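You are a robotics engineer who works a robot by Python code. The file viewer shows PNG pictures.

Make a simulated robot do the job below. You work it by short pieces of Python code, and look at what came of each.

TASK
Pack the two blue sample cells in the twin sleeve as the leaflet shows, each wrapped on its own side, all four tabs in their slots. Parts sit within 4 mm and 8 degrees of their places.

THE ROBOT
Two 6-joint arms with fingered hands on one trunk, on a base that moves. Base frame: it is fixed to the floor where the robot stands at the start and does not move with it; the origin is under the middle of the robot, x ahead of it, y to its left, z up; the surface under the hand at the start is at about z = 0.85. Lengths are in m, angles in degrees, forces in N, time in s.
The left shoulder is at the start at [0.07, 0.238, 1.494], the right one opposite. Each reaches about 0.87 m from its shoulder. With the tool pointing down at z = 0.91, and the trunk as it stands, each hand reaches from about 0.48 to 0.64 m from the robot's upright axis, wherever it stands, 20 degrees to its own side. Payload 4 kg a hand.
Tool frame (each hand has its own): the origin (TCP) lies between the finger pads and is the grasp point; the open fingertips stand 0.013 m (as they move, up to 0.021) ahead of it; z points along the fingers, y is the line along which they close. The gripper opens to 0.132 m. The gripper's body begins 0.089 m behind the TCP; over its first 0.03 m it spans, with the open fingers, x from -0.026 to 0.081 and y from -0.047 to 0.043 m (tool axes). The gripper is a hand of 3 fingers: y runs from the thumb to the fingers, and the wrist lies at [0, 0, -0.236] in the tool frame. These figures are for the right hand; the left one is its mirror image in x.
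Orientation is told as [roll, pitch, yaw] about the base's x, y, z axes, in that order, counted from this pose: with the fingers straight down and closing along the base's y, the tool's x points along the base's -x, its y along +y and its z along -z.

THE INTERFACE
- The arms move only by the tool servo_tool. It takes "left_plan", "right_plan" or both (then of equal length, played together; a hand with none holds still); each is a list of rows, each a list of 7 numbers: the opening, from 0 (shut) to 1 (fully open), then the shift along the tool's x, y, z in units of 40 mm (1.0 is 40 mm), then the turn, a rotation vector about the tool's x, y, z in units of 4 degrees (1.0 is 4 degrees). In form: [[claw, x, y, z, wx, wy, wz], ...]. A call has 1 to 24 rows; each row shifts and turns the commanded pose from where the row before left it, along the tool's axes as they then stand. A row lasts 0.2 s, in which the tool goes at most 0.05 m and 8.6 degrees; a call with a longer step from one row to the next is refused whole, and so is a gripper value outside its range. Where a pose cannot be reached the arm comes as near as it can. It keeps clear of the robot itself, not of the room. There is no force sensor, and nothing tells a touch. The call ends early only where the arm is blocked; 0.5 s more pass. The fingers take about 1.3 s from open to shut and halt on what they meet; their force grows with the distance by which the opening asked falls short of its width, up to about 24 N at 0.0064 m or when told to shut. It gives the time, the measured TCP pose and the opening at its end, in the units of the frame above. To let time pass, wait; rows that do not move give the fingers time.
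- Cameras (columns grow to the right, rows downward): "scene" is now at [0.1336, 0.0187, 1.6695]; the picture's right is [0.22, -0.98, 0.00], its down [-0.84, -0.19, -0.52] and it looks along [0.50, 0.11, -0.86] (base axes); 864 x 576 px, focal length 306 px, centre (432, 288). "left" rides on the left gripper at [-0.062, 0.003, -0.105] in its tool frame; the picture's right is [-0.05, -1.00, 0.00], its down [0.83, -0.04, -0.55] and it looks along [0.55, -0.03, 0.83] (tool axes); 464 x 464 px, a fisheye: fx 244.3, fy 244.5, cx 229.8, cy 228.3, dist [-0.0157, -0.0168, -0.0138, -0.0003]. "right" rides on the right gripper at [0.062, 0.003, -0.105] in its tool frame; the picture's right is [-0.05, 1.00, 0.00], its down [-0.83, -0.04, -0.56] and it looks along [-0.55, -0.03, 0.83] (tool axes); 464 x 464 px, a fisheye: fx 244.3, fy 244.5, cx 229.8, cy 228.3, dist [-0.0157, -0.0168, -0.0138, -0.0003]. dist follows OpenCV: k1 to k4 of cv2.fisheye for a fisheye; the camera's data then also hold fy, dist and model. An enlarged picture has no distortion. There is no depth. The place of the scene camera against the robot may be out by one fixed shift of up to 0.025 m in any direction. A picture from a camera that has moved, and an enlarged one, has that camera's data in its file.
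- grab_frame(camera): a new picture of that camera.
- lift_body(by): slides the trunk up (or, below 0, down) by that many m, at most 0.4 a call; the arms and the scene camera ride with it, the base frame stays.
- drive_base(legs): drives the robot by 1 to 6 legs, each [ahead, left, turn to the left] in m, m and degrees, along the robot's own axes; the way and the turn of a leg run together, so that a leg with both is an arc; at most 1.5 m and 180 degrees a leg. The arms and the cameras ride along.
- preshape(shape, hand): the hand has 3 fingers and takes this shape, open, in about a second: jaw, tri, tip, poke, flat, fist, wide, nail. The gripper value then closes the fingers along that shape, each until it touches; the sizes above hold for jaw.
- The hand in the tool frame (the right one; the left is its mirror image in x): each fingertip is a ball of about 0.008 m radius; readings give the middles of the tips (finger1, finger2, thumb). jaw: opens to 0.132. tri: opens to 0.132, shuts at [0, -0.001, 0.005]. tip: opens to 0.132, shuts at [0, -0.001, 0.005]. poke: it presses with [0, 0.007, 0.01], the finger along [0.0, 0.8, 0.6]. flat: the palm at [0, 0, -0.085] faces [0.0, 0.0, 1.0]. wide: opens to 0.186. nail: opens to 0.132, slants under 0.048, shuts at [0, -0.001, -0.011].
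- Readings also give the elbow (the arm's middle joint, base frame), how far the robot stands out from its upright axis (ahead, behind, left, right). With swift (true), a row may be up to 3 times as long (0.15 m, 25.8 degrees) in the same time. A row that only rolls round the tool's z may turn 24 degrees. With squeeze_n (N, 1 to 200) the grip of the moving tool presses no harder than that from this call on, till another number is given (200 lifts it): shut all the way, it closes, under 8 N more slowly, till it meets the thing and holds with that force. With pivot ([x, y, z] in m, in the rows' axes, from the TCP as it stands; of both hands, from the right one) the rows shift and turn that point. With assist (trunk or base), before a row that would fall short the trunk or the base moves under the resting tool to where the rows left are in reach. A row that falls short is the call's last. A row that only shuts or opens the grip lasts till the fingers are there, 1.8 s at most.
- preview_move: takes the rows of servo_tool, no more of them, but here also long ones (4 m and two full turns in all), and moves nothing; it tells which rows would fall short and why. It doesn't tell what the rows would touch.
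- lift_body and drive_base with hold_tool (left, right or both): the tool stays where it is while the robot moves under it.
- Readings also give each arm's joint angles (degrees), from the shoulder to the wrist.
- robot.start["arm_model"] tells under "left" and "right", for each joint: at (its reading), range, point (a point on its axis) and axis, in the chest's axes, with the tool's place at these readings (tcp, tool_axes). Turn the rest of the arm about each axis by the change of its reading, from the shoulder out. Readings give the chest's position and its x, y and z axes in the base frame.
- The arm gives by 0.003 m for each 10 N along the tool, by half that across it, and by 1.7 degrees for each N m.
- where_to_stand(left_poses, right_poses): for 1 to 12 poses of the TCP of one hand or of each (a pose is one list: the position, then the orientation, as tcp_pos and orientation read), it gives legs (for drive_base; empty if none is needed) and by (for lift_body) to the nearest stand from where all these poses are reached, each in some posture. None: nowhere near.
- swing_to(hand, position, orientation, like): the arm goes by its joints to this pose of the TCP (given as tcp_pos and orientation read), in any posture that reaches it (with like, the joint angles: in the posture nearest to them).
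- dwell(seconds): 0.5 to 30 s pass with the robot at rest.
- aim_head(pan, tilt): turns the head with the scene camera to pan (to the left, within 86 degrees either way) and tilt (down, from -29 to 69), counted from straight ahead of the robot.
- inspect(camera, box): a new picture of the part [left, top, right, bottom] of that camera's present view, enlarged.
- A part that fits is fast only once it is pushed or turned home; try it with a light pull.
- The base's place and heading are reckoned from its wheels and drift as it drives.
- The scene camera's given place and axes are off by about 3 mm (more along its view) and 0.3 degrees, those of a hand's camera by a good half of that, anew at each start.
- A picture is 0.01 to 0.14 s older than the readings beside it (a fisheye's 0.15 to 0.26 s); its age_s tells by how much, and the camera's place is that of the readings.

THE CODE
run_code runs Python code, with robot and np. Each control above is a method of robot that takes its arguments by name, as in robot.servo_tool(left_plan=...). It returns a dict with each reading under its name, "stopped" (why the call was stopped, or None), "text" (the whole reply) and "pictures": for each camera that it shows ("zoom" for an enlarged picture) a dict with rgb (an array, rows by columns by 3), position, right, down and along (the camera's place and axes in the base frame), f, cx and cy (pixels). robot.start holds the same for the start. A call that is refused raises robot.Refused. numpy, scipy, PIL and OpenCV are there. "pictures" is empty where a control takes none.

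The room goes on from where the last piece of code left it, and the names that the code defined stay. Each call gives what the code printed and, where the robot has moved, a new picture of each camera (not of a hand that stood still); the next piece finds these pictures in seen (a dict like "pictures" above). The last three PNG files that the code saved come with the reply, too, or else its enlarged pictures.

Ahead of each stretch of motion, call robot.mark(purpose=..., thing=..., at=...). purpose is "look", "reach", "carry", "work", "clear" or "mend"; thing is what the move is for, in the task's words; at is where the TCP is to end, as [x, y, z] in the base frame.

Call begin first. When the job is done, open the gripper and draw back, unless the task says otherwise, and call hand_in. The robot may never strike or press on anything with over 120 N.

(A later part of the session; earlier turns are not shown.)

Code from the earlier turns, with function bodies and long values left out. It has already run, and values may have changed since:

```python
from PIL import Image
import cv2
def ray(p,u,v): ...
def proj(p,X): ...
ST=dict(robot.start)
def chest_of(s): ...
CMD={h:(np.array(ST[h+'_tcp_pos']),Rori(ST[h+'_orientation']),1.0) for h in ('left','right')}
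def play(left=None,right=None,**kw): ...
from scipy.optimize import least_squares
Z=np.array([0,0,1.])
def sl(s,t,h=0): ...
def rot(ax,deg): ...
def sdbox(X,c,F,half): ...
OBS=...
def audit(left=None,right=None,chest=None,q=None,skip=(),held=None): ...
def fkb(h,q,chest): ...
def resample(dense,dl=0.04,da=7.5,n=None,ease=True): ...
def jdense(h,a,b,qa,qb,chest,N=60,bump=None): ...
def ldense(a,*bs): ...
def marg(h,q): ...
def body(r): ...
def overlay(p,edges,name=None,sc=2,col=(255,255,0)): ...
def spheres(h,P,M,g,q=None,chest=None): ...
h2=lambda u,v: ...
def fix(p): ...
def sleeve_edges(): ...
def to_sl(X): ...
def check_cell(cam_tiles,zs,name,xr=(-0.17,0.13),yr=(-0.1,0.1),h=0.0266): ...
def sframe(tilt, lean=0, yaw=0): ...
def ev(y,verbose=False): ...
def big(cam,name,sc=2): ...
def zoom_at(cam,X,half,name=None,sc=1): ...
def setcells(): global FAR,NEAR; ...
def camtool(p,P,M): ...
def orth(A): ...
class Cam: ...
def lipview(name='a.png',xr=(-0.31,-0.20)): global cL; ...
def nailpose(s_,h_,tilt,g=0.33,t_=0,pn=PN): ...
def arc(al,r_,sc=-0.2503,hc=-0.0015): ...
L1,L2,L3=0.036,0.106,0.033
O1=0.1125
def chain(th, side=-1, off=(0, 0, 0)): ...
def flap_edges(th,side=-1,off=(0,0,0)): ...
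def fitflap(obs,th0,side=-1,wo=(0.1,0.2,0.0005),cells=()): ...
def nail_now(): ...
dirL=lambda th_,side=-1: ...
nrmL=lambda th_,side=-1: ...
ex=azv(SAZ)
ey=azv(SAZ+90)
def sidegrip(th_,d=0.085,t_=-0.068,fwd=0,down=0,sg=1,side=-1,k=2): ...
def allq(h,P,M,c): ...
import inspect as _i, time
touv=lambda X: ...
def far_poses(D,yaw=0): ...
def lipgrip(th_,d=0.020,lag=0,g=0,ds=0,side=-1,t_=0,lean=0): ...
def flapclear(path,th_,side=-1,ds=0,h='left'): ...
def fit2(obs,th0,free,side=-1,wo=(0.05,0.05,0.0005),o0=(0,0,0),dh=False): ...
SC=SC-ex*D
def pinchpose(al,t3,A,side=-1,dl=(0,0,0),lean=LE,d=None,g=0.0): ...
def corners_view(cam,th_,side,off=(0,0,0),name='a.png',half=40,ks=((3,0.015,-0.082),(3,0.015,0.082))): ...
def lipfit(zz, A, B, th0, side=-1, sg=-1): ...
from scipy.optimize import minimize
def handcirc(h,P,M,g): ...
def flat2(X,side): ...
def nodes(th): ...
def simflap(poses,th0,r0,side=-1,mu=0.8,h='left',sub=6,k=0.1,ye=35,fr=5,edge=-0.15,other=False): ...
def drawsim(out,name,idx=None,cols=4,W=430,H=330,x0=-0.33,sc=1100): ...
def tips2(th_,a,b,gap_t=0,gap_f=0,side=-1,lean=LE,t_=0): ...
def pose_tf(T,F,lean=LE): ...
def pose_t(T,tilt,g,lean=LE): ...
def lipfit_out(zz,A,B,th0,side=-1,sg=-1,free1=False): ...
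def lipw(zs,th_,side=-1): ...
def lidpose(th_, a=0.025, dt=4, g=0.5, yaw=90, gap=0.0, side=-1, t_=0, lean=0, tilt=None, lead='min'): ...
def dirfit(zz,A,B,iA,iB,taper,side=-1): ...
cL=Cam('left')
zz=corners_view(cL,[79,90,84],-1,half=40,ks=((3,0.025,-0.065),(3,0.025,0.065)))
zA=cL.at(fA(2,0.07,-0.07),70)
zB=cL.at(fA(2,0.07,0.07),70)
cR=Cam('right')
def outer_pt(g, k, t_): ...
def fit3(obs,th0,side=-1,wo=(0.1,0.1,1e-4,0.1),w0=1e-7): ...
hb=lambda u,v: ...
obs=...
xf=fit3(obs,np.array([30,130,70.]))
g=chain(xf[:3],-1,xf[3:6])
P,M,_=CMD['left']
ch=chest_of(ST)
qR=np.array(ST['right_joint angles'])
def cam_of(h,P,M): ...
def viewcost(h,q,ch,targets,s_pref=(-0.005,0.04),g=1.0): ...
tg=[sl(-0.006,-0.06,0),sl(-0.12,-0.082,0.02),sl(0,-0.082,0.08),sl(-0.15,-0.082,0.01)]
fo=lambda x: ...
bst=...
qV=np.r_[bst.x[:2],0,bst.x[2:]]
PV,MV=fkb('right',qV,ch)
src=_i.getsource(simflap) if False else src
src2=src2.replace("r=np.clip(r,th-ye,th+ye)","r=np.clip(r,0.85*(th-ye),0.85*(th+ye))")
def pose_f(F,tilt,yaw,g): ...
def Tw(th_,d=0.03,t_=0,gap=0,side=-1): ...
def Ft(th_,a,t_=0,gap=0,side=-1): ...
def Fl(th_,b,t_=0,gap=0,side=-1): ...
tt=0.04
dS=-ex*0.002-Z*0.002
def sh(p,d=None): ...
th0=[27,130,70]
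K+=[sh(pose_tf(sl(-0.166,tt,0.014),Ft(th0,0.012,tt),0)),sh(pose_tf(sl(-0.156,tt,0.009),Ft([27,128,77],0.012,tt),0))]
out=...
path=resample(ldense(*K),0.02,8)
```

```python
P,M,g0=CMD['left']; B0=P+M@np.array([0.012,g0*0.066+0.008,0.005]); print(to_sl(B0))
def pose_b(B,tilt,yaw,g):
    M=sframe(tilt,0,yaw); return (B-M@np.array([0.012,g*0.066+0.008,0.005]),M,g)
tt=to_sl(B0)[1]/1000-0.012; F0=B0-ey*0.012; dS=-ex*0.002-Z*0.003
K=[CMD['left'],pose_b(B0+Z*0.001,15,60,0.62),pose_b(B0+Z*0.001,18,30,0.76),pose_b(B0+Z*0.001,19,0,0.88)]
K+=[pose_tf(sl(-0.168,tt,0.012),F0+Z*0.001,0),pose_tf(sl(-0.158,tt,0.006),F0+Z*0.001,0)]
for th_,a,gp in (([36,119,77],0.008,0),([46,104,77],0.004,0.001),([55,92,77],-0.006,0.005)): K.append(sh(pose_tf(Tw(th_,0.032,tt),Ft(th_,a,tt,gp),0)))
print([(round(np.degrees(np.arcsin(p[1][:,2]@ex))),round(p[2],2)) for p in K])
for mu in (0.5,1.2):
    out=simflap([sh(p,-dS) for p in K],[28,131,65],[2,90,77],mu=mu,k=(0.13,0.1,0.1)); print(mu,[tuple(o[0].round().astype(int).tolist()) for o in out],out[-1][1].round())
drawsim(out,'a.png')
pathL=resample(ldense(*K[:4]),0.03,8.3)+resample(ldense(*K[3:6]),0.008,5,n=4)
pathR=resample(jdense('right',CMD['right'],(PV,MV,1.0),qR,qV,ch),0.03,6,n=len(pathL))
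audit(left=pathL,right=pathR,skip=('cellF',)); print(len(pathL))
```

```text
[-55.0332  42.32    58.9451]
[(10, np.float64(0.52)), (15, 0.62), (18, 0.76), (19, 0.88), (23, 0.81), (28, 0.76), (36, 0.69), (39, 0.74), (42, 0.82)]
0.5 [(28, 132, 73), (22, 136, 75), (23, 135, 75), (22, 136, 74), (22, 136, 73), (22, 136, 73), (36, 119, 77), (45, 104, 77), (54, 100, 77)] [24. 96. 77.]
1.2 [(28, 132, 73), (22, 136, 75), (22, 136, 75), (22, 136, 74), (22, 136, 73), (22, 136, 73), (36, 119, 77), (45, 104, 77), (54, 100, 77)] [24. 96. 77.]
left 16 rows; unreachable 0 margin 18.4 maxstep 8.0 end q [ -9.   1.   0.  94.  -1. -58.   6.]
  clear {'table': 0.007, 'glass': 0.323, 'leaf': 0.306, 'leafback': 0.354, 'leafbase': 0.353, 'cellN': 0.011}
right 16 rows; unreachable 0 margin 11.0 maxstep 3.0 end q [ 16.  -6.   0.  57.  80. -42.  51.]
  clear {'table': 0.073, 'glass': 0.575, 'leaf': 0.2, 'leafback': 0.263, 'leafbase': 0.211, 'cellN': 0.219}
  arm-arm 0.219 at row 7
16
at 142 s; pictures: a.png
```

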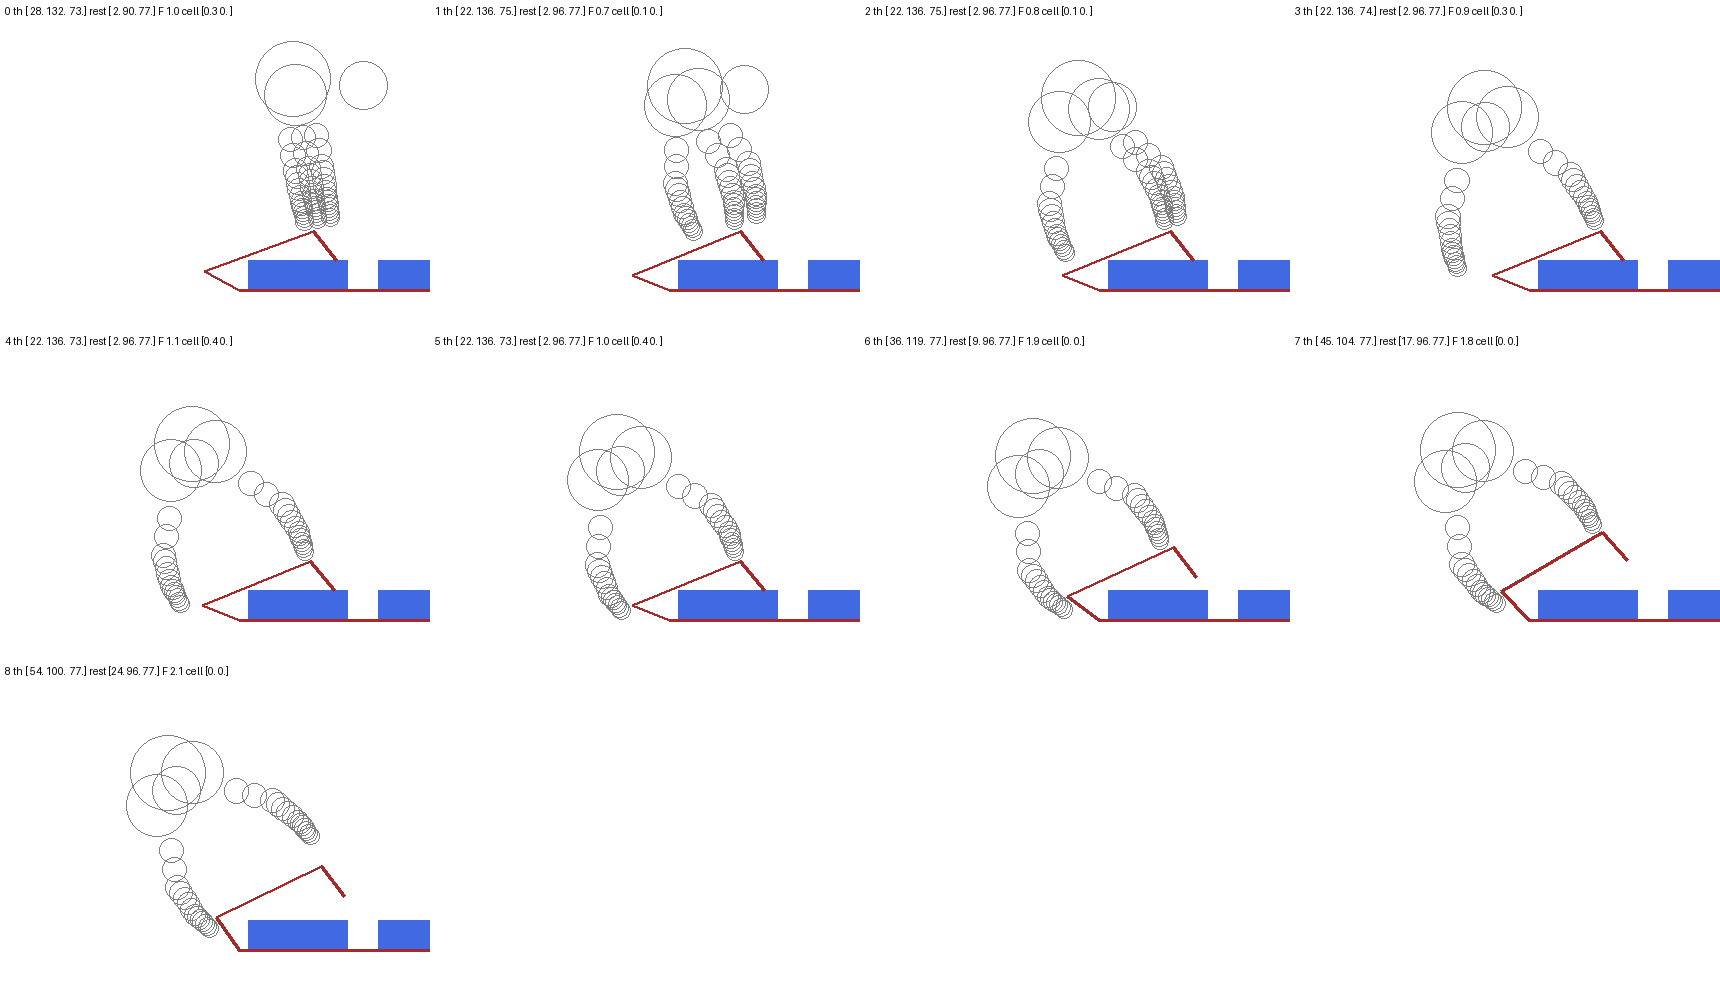

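```python
Bf=B0+ex*0.0005; F0=Bf-ey*0.012
K=[CMD['left'],pose_b(Bf+Z*0.0005,15,60,0.62),pose_b(Bf+Z*0.0005,18,30,0.76),pose_b(Bf+Z*0.0005,19,0,0.88),pose_tf(sl(-0.168,tt,0.012),F0,0),pose_tf(sl(-0.160,tt,0.0065),F0,0)]
pathL=resample(ldense(*K[:4]),0.03,8.3)+resample(ldense(*K[3:6]),0.008,5,n=3)
pathR=resample(jdense('right',CMD['right'],(PV,MV,1.0),qR,qV,ch),0.03,6,n=len(pathL))
robot.mark(purpose='mend',thing='wall of the near flap',at=list(map(float,pathL[-1][0])))
play(left=pathL,right=pathR); print(ST['left_fingertips'])
cL=Cam('left'); cR=Cam('right')
zr=cR.at(sl(-0.07,-0.07,0.03),62); overlay(zr,flap_edges([25,134,70],-1,(-0.003,-0.001,0)),'a.png',3); Image.fromarray(cv2.resize(zr['rgb'],None,fx=3,fy=3,interpolation=cv2.INTER_CUBIC)).save('b.png')
```

```text
left at [0.3542 0.036  0.8919] err mm [1.1 1.7 2.1] deg [ 0.3  0.1 -0.4] grip 0.0907 t 146.2
right at [ 0.6415 -0.1076  0.997 ] err mm [ 0.9 -0.5 -1. ] deg [ 0.1  0.2 -0.3] grip 0.1316 t 146.2
[[-0.0121, 0.0551, 0.006], [0.0118, 0.056, 0.0054], [0.0002, -0.0498, 0.0052]]
at 146 s; pictures: scene, right, left, a.png, b.png
```

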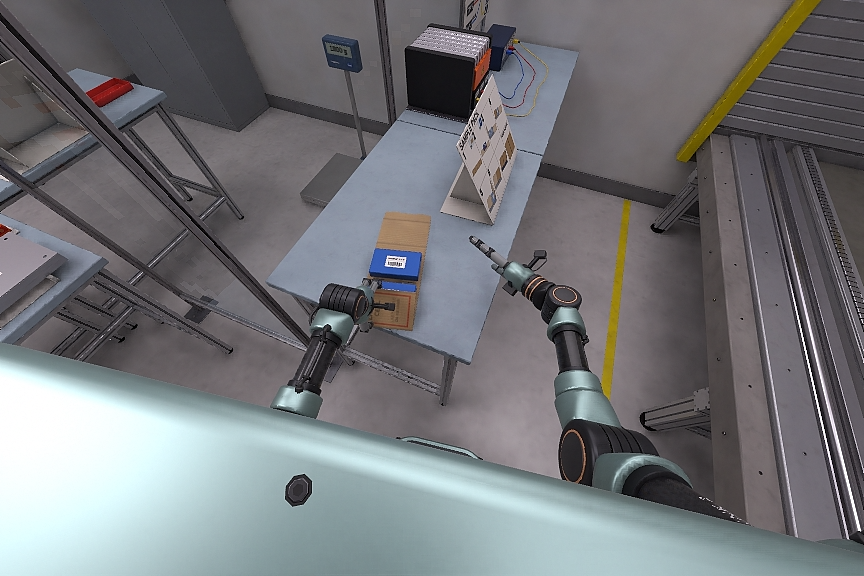

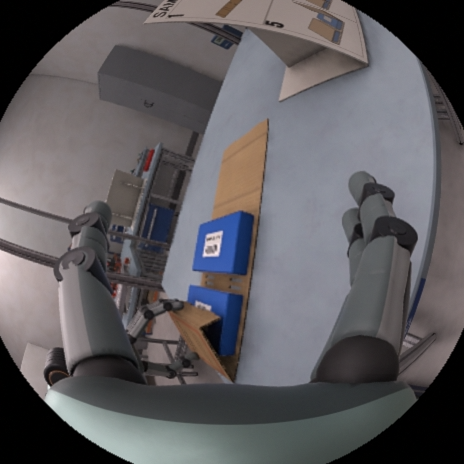

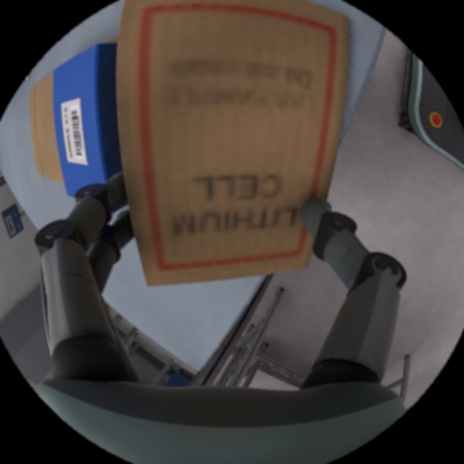

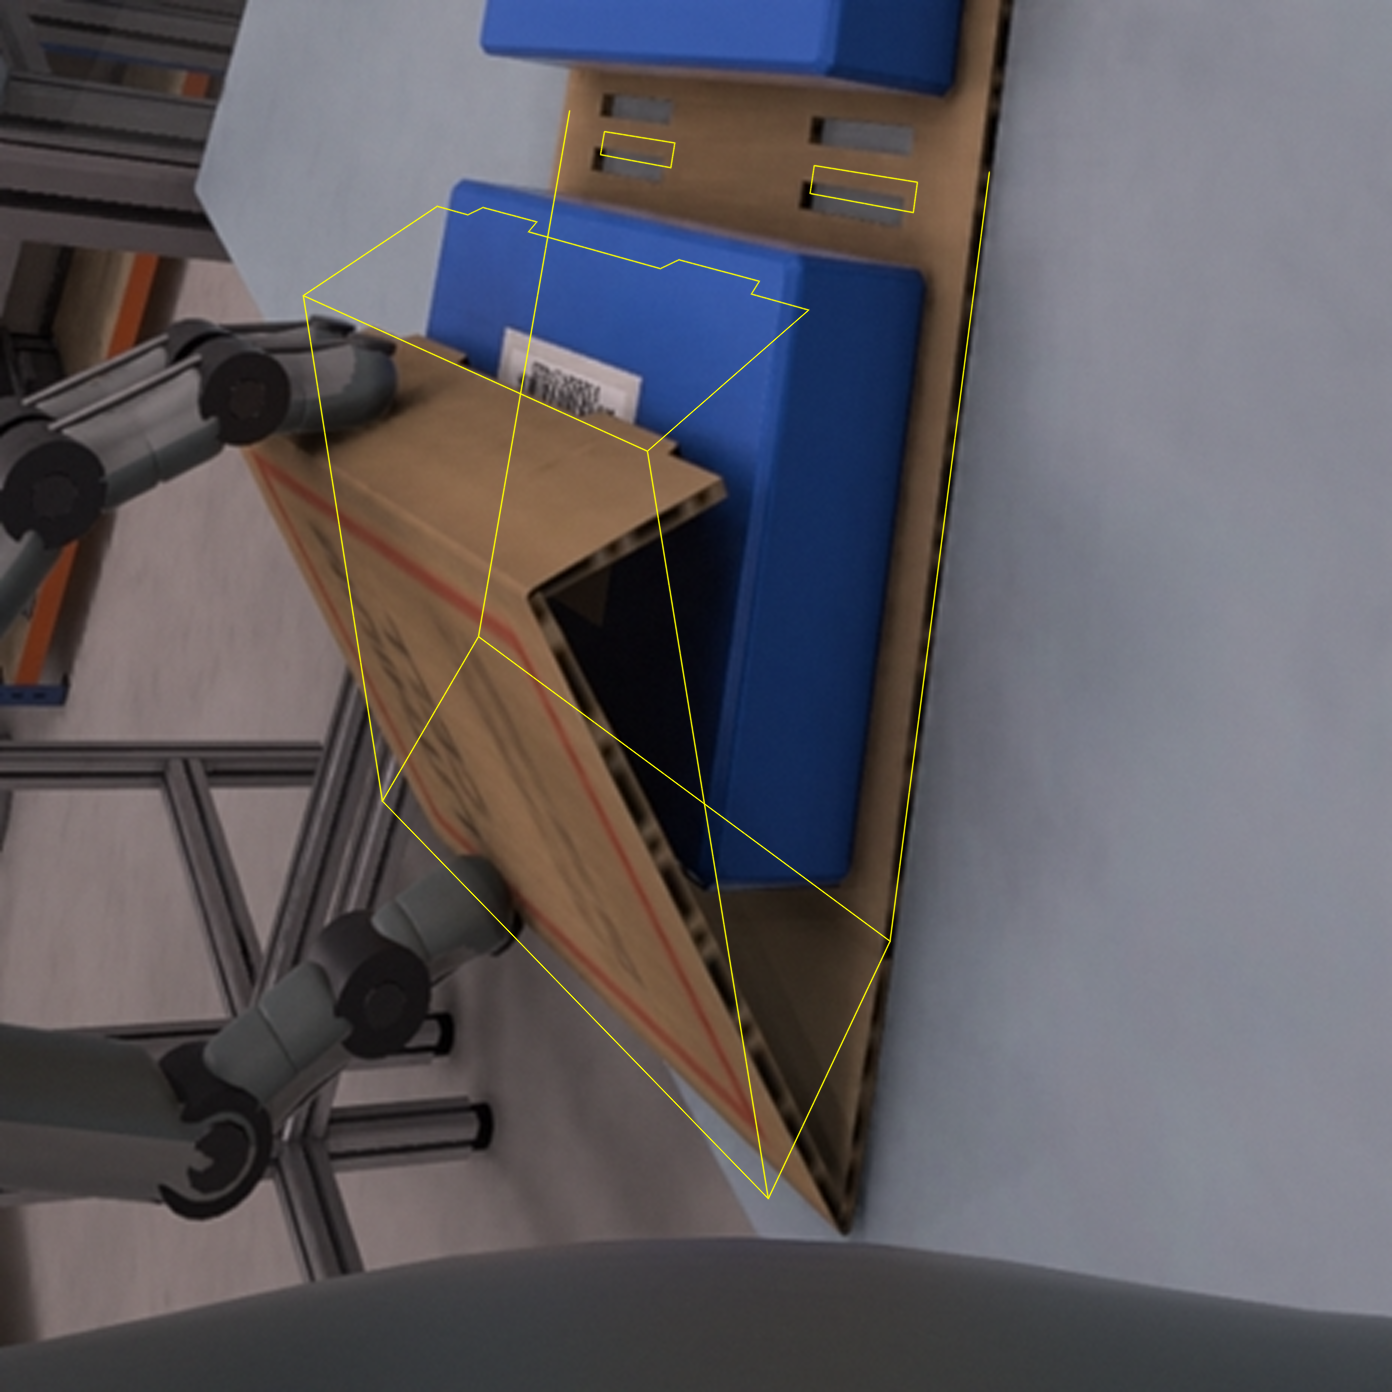

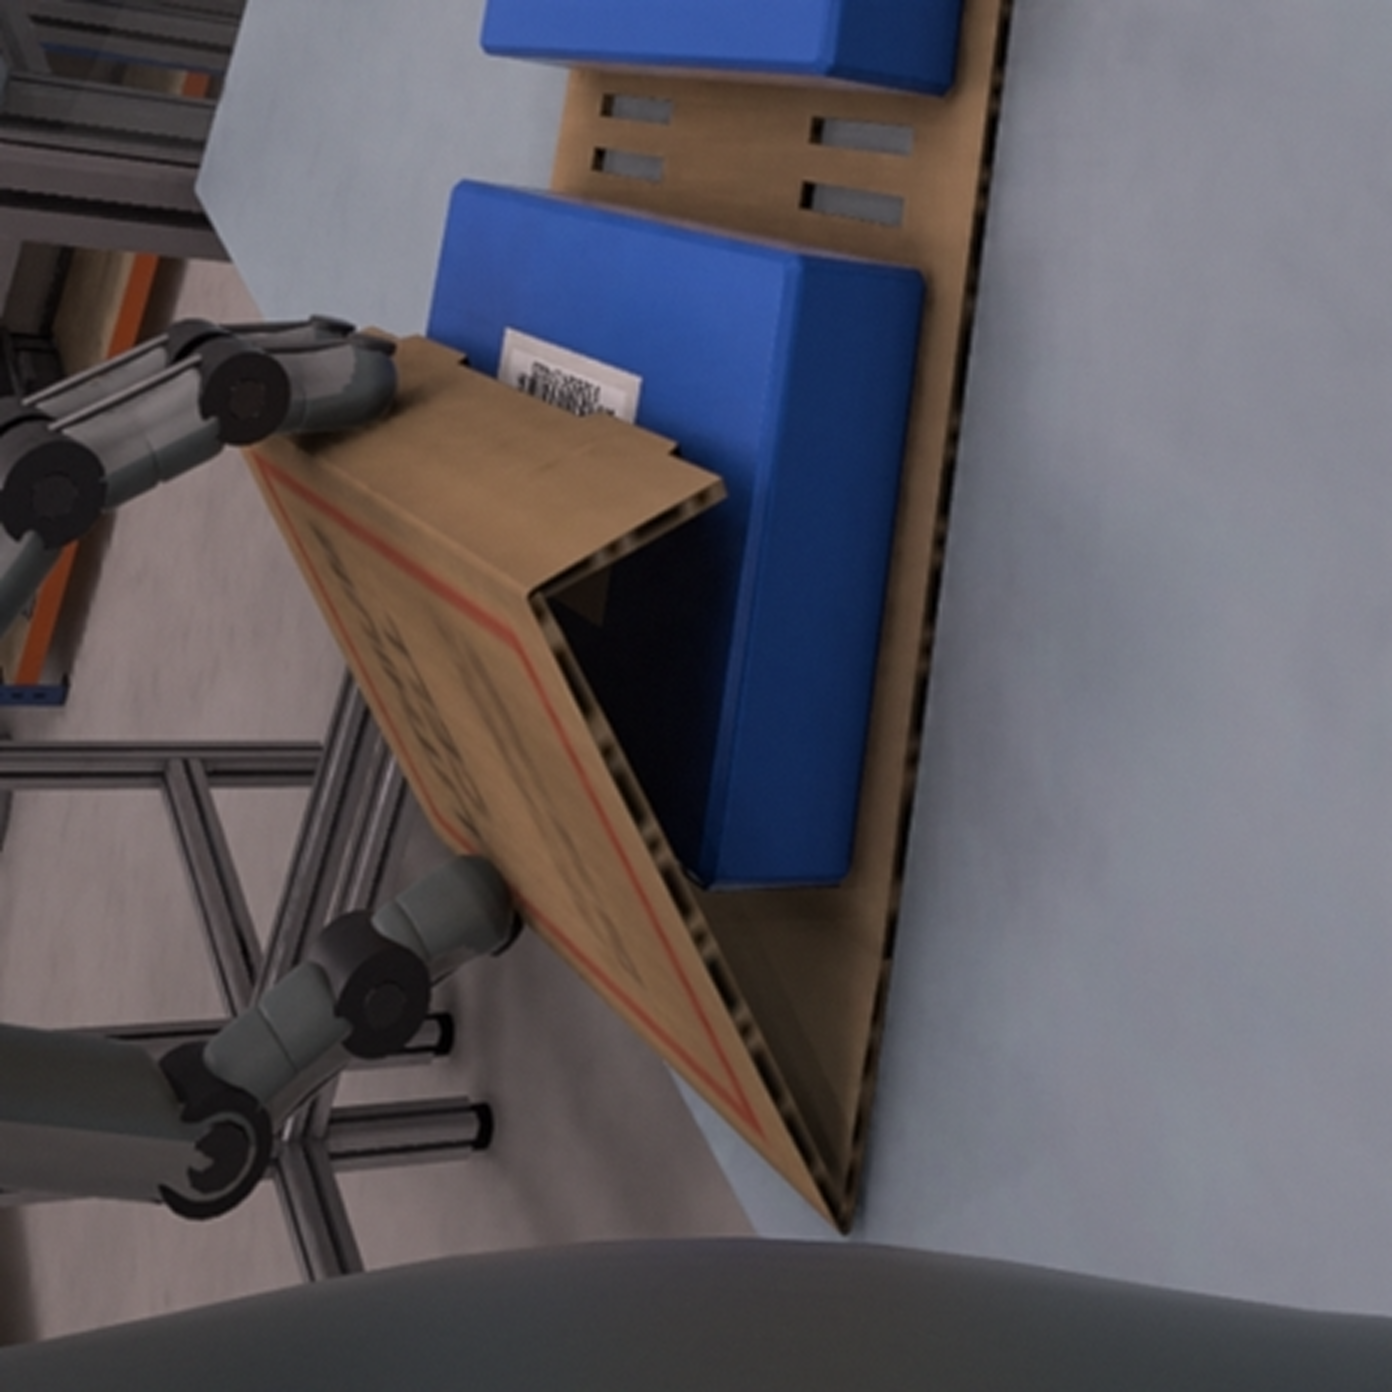

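```python
h3=lambda u,v:((u+0.5)/3-0.5,(v+0.5)/3-0.5)
def slotobs(z_,L,hh=h3): return [(z_,hh(u,v),(0,-s_,t_),0) for u,v,s_,t_ in L]
SLr=[(806,183,-0.0034,-0.028),(904,197,-0.0034,-0.062),(901,226,-0.0084,-0.062),(800,208,-0.0084,-0.028),(812,117,0.0084,-0.028),(914,127,0.0084,-0.062),(911,155,0.0034,-0.062),(594,147,-0.0034,0.062),(591,170,-0.0084,0.062),(604,93,0.0084,0.062)]
obs=slotobs(zr,SLr)+[(zr,h3(527,596),3,-1),(zr,h3(722,477),4,-1),(zr,h3(847,1234),2,-1),(zr,h3(372,327),4,1)]
xf=fit3(obs,np.array([2,142,90.]),wo=(0.02,0.02,1e-5,0.02)); xR=xf.copy()
overlay(zr,[(a+Z*xf[6],b+Z*xf[6]) for a,b in flap_edges(xf[:3],-1,xf[3:6])],'a.png',3)
g=chain(xf[:3]); print('apex',to_sl(g(3,0,0)),'tab',to_sl(g(3,0.036,0)),'crease2',to_sl(g(2,0,0)))
P,M,_=CMD['left']; print([to_sl(P+M@np.array(t_)).round(1) for t_ in ST['left_fingertips']])
zt=cR.at(sl(-0.155,0.03,0.008),16,'b.png',2)
```

```text
angles [ -0.7 142.5 101.2] off [-6.3  4.7 -1.6] 0.4 res [0.7 0.  0.2 0.2 0.2 0.1 0.4 0.6 0.4 0.4 0.8 0.2 0.6 0.3]
apex [-65.2088   0.      65.1122] tab [-48.8461   0.      33.0456] crease2 [-148.4971    0.       -0.4549]
[array([-57.3,  18.2,  55.9]), array([-56.7,  42.1,  56.9]), array([-151.5,   30.5,    9.9])]
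at 146 s; pictures: a.png, b.png
```

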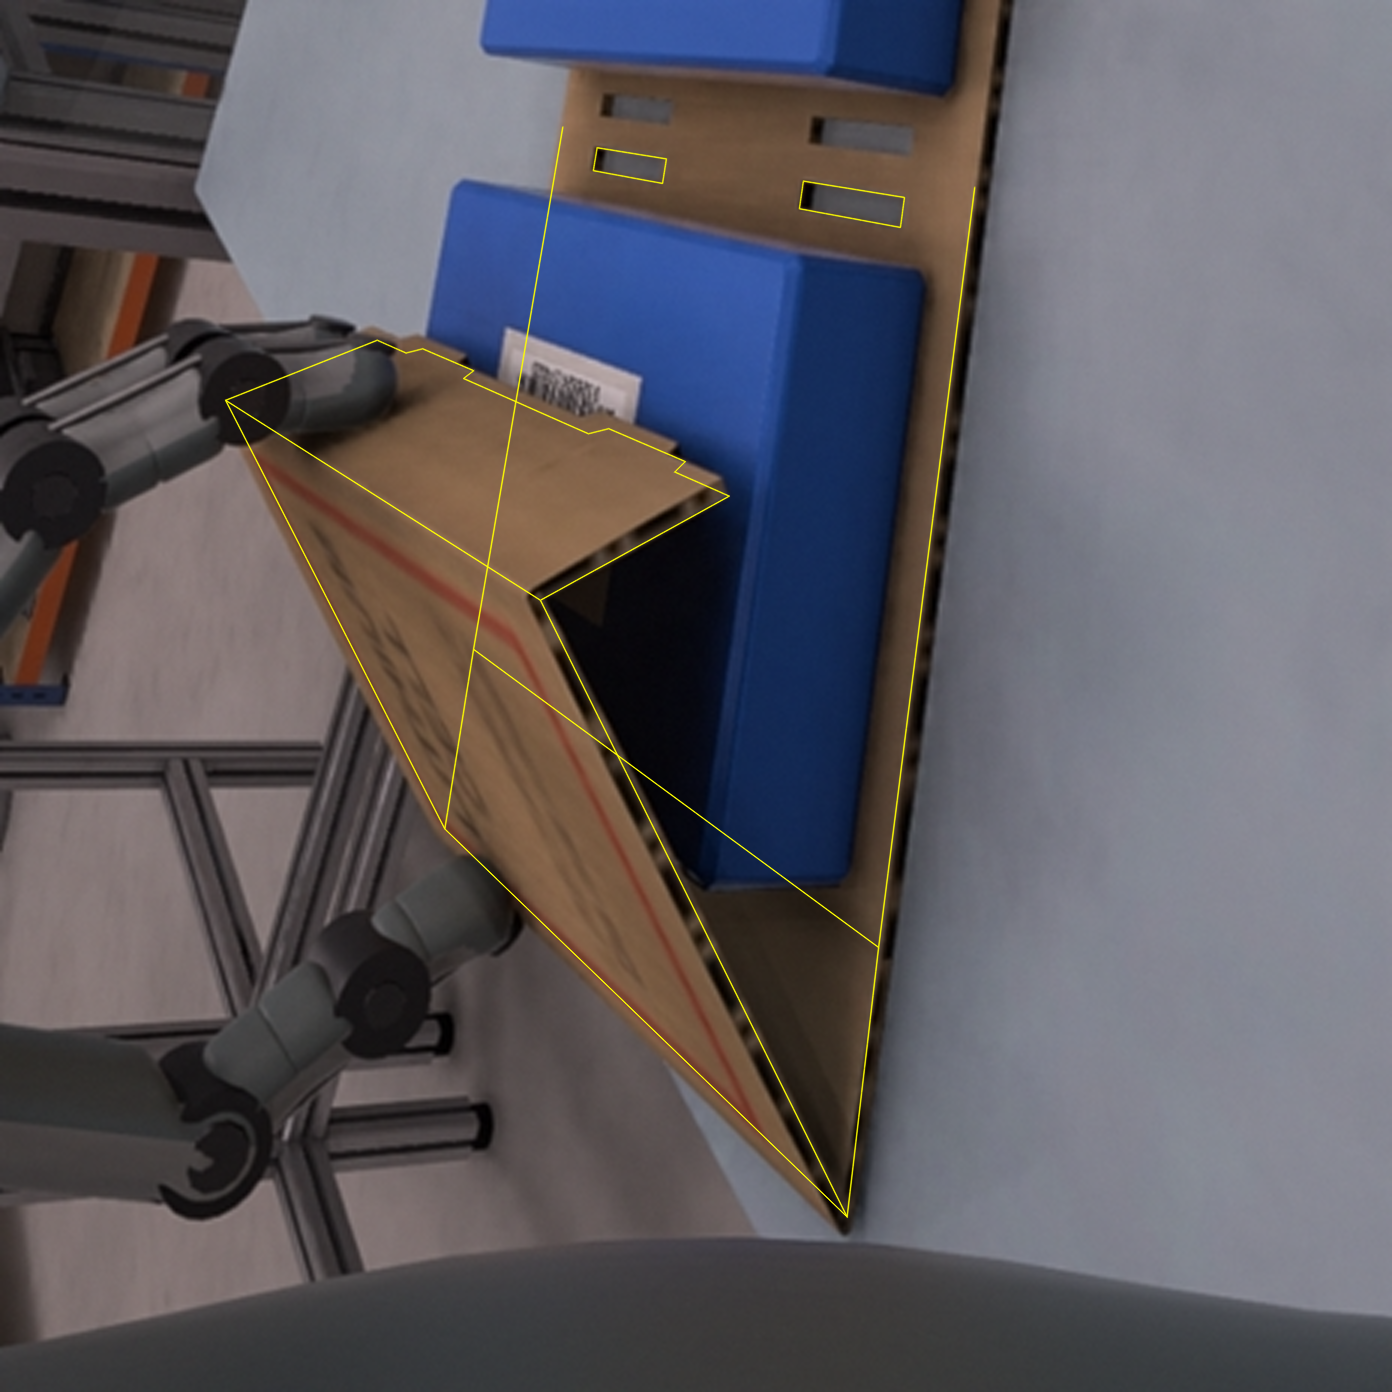

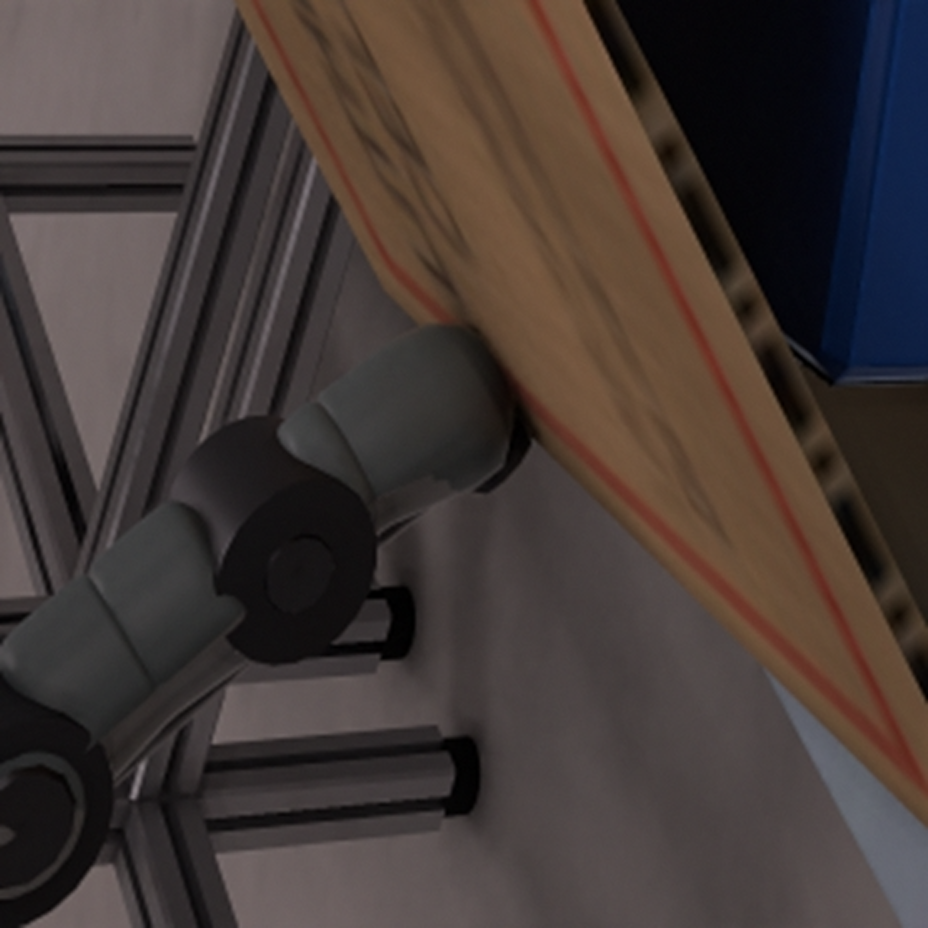

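```python
print([round(float(p[2]),3) for p in pathL],CMD['left'][2]*0.132,ST['left_grip_width'])
r=robot.grab_frame(camera='left'); print({k:v for k,v in r.items() if k in('left_grip_width','left_fingertips','clock','left_tcp_pos')}); print(r['text'][:300])
cL=Cam('left'); Image.fromarray(cv2.resize(cL.p['rgb'],None,fx=2,fy=2,interpolation=cv2.INTER_CUBIC)).save('a.png')
P,M,g0=CMD['left']; im=overlay(cL.p,flap_edges([0,142.5,101],-1,(-0.003,-0.001,0)))
for tip in ST['left_fingertips']+[[0,-(g0*0.066+0.008),0.004]]:
    q=(proj(cL.p,P+M@np.array(tip))[0]+0.5)*2-0.5; cv2.circle(im,(int(q[0]),int(q[1])),4,(255,0,0),-1)
Image.fromarray(im).save('a.png')
```

```text
[0.534, 0.561, 0.588, 0.615, 0.651, 0.689, 0.727, 0.765, 0.798, 0.831, 0.864, 0.88, 0.833, 0.797, 0.771] 0.10178677399334941 0.0907
{}
taken
at 146 s; pictures: a.png
```

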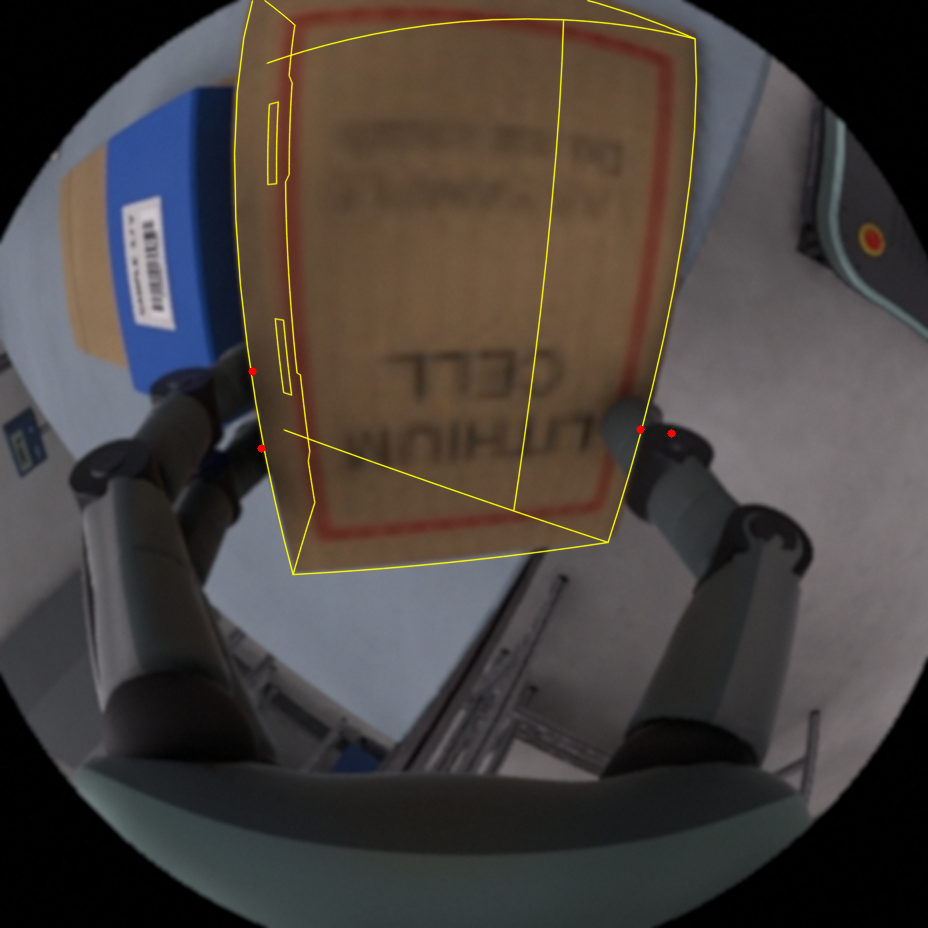

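```python
g=chain([0,142.5,101],-1,(-0.003,-0.001,0)); zA=cL.at(g(2,0,0.07),25); zB=cL.at(g(3,0,0.07),25)
Image.fromarray(np.hstack([cv2.resize(z_['rgb'],None,fx=2,fy=2,interpolation=cv2.INTER_CUBIC) for z_ in (zA,zB)])).save('a.png')
```

```text
at 146 s; pictures: a.png
```

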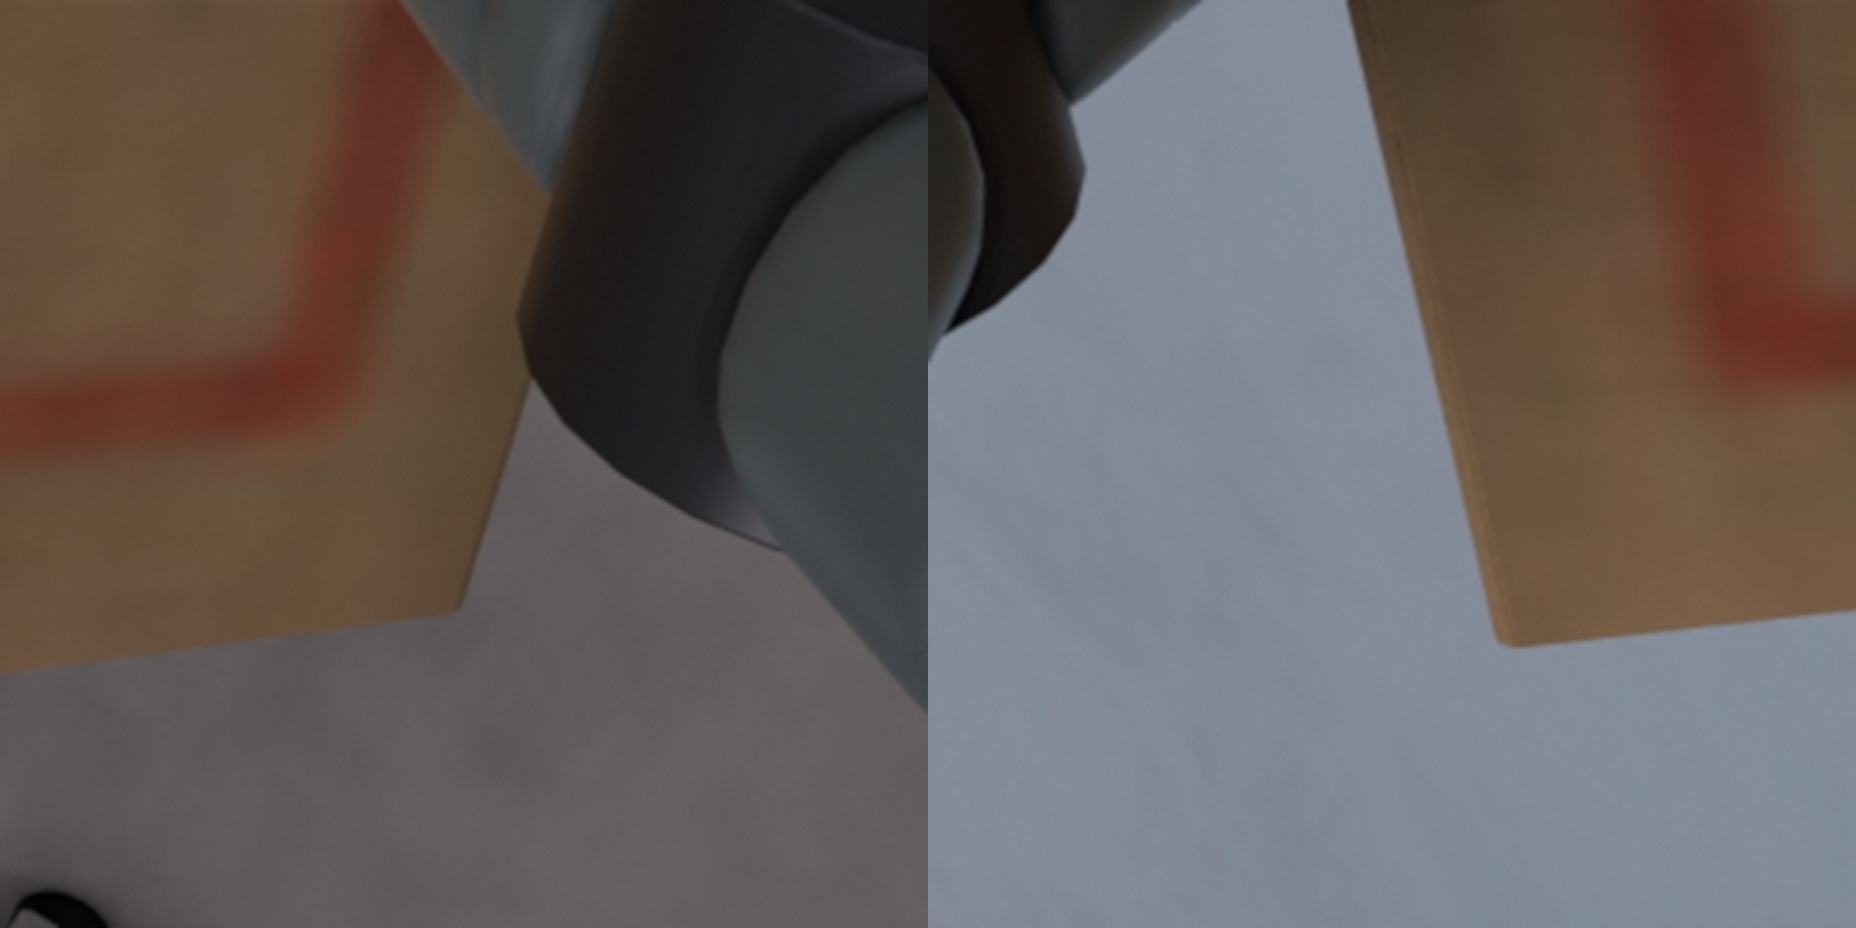

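```python
obs=[(zA,h2(459,609),2,1),(zB,hb(1508,646),3,1),(cL.p,h2(694,34),2,-1)]
xL=fit3(obs,np.array([0,142.5,101.]),wo=(0.02,0.02,1e-3,0.02),w0=1e-2)
dS=ex*xL[3]+Z*xL[6]
P,M,g0=CMD['left']; F0=P+M@np.array([0,0.0555,0.0055]); print(to_sl(F0-dS))
def pose_fw(F,tilt,g): return pose_f(F,tilt,0,g)
def pose_tw(T,tilt,g): return pose_t(T,tilt,g,0)
Fs=F0-dS; gq=0.815
K=[sh(pose_fw(Fs,26,0.72),0*dS),pose_fw(Fs,26,gq),pose_fw(Fs,30,gq),pose_fw(Fs,34,gq),pose_fw(Fs,37.5,gq)]
c2f=lambda a:sl(-O1-L1*np.cos(np.radians(a)),tt,L1*np.sin(np.radians(a)))
for a,off_,tl,gg in ((10,(-0.003,-0.0135),38,gq),(25,(-0.004,-0.012),37,gq),(45,(-0.0065,-0.009),35,gq),(65,(-0.0095,-0.0065),33,0.84),(85,(-0.0115,-0.005),31,0.86),(100,(-0.012,-0.004),31,0.86),(85,(-0.0115,-0.005),24,0.86),(72,(-0.0105,-0.006),16,0.86)):
    K.append(pose_tw(c2f(a)+ex*off_[0]+Z*off_[1],tl,gg))
for mu in (0.5,1.2):
    out=simflap(K,[0,142.5,101],[2,99,77],mu=mu,k=(0.13,0.1,0.1),edge=-0.138); print(mu,[tuple(o[0].round().astype(int).tolist()) for o in out],out[-1][1].round())
drawsim(out,'a.png')
```

```text
angles [  0.  142.5 101. ] off [-1.9 -0.1 -2.7] 1.1 res [1.4 1.6 1.1]
[-55.2601  30.32    59.2197]
0.5 [(-3, 141, 110), (0, 105, 91), (0, 104, 100), (-3, 105, 109), (-2, 99, 123), (8, 89, 114), (25, 72, 114), (45, 53, 107), (64, 35, 101), (82, 19, 98), (99, 2, 98), (83, 26, 100), (71, 49, 102)] [62. 24. 83.]
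1.2 [(-7, 147, 110), (-8, 148, 114), (-8, 148, 114), (-9, 149, 122), (-12, 150, 120), (6, 142, 88), (25, 126, 83), (45, 110, 82), (64, 107, 80), (83, 100, 81), (99, 83, 81), (83, 96, 81), (71, 97, 82)] [62. 93. 82.]
at 146 s; pictures: a.png
```

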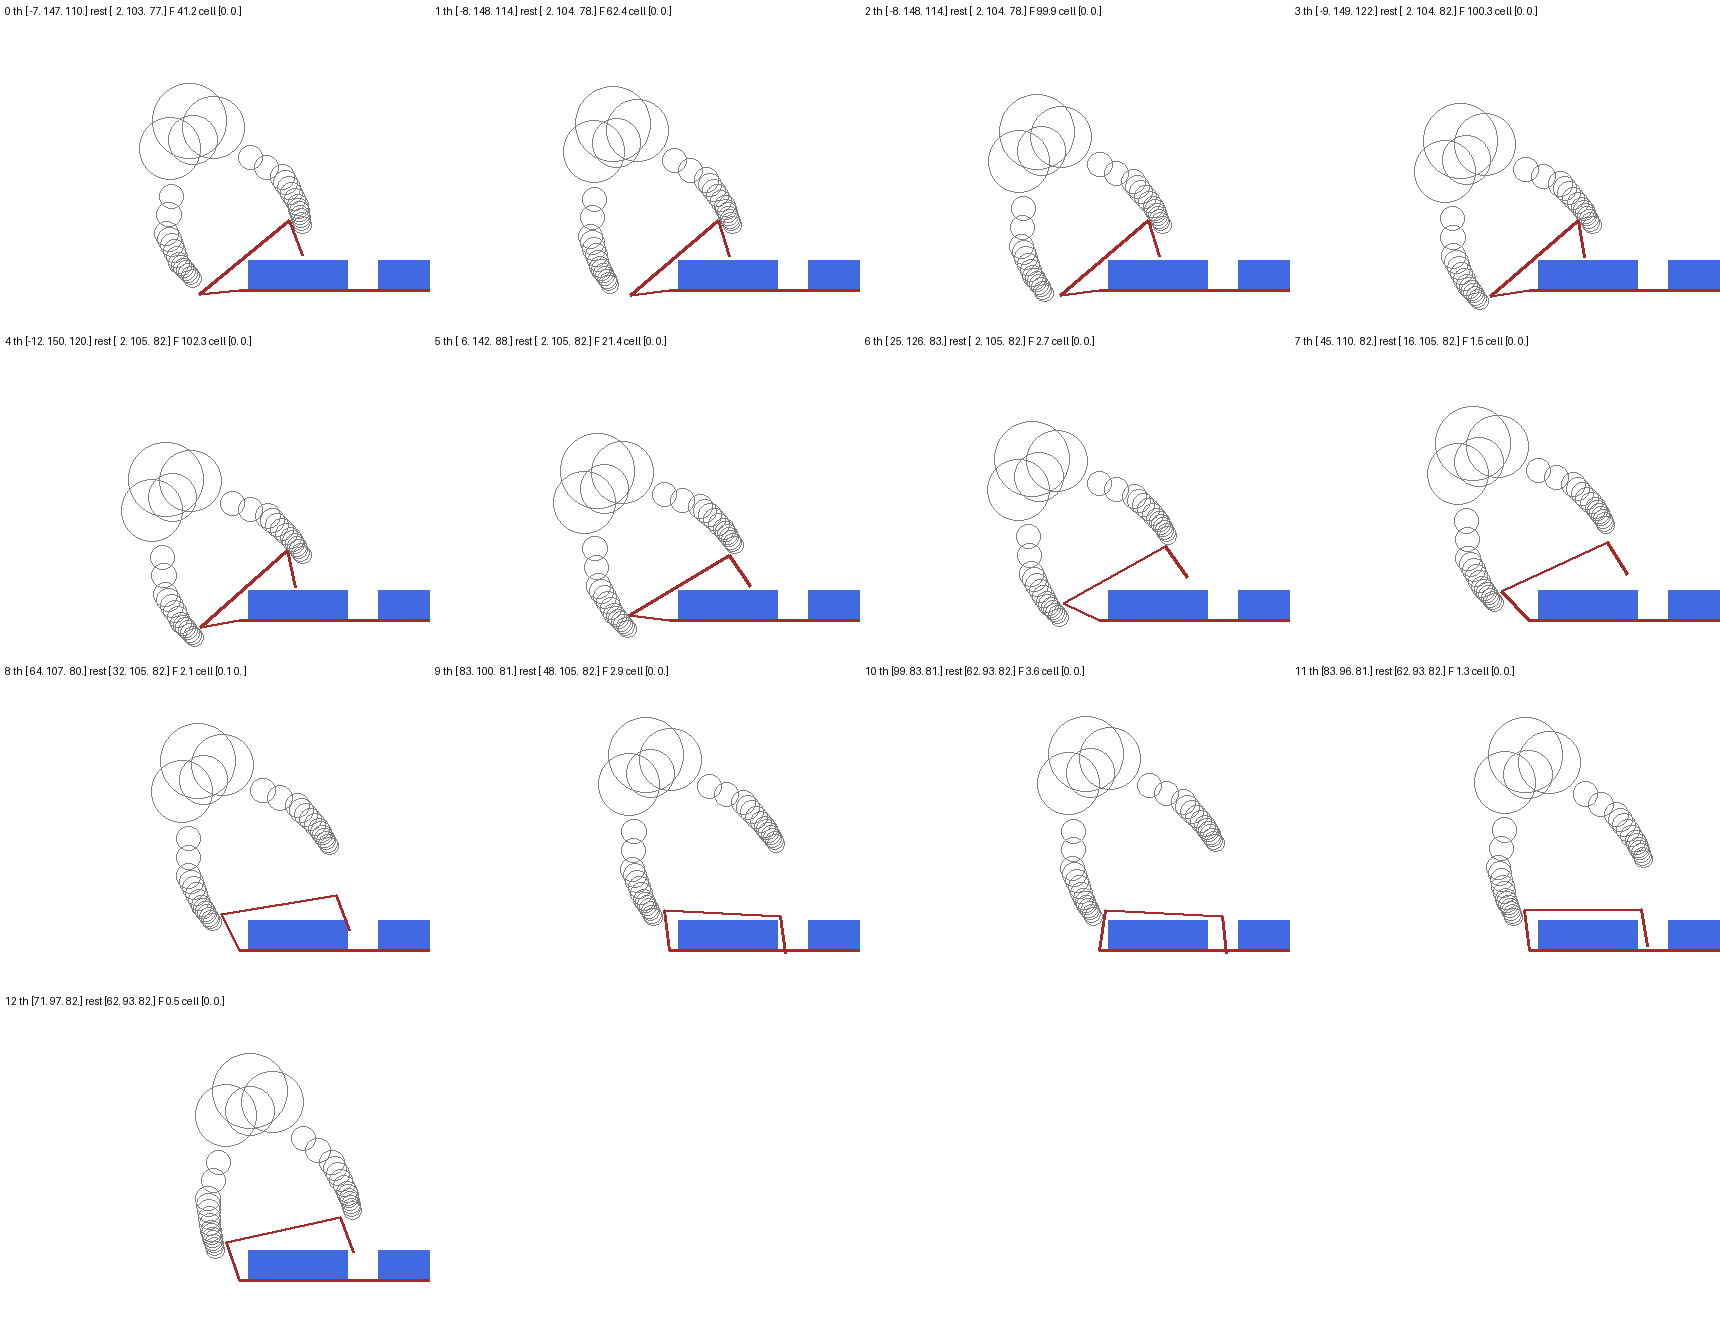

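```python
def side_pt(z_,px,t_,x=None):
    x=xR if x is None else x
    o=np.array(z_['position'])-(ex*x[3]+ey*x[4]+Z*x[6])-SC; d=ray(z_,*px); Q=rot(Z,-x[5]); o=Q@o; d=Q@d
    k=(t_-o@ey)/(d@ey); X=o+d*k; return np.array([X@ex,X@ey,X[2]])*1000
zf=cR.at(sl(-0.063,0.02,0.058),16); zt=cR.at(sl(-0.157,0.035,0.012),16)
ims=[]
P,M,g0=CMD['left']
for z_,tips in ((zf,ST['left_fingertips'][:1]),(zt,ST['left_fingertips'][2:])):
    im=cv2.resize(z_['rgb'],None,fx=2,fy=2,interpolation=cv2.INTER_CUBIC)
    for tip in tips:
        X=P+M@np.array(tip)-dS+(ex*xR[3]+ey*xR[4]+Z*xR[6]); q=(proj(z_,X)[0]+0.5)*2-0.5; rr=0.008/np.linalg.norm(X-np.array(z_['position']))*z_['f']*2
        cv2.circle(im,(int(q[0]),int(q[1])),int(rr),(255,255,0),1,cv2.LINE_AA); print(rr)
    ims.append(im)
Image.fromarray(np.hstack(ims)).save('a.png')
```

```text
66.72437327577227
59.4748064352088
at 146 s; pictures: a.png
```

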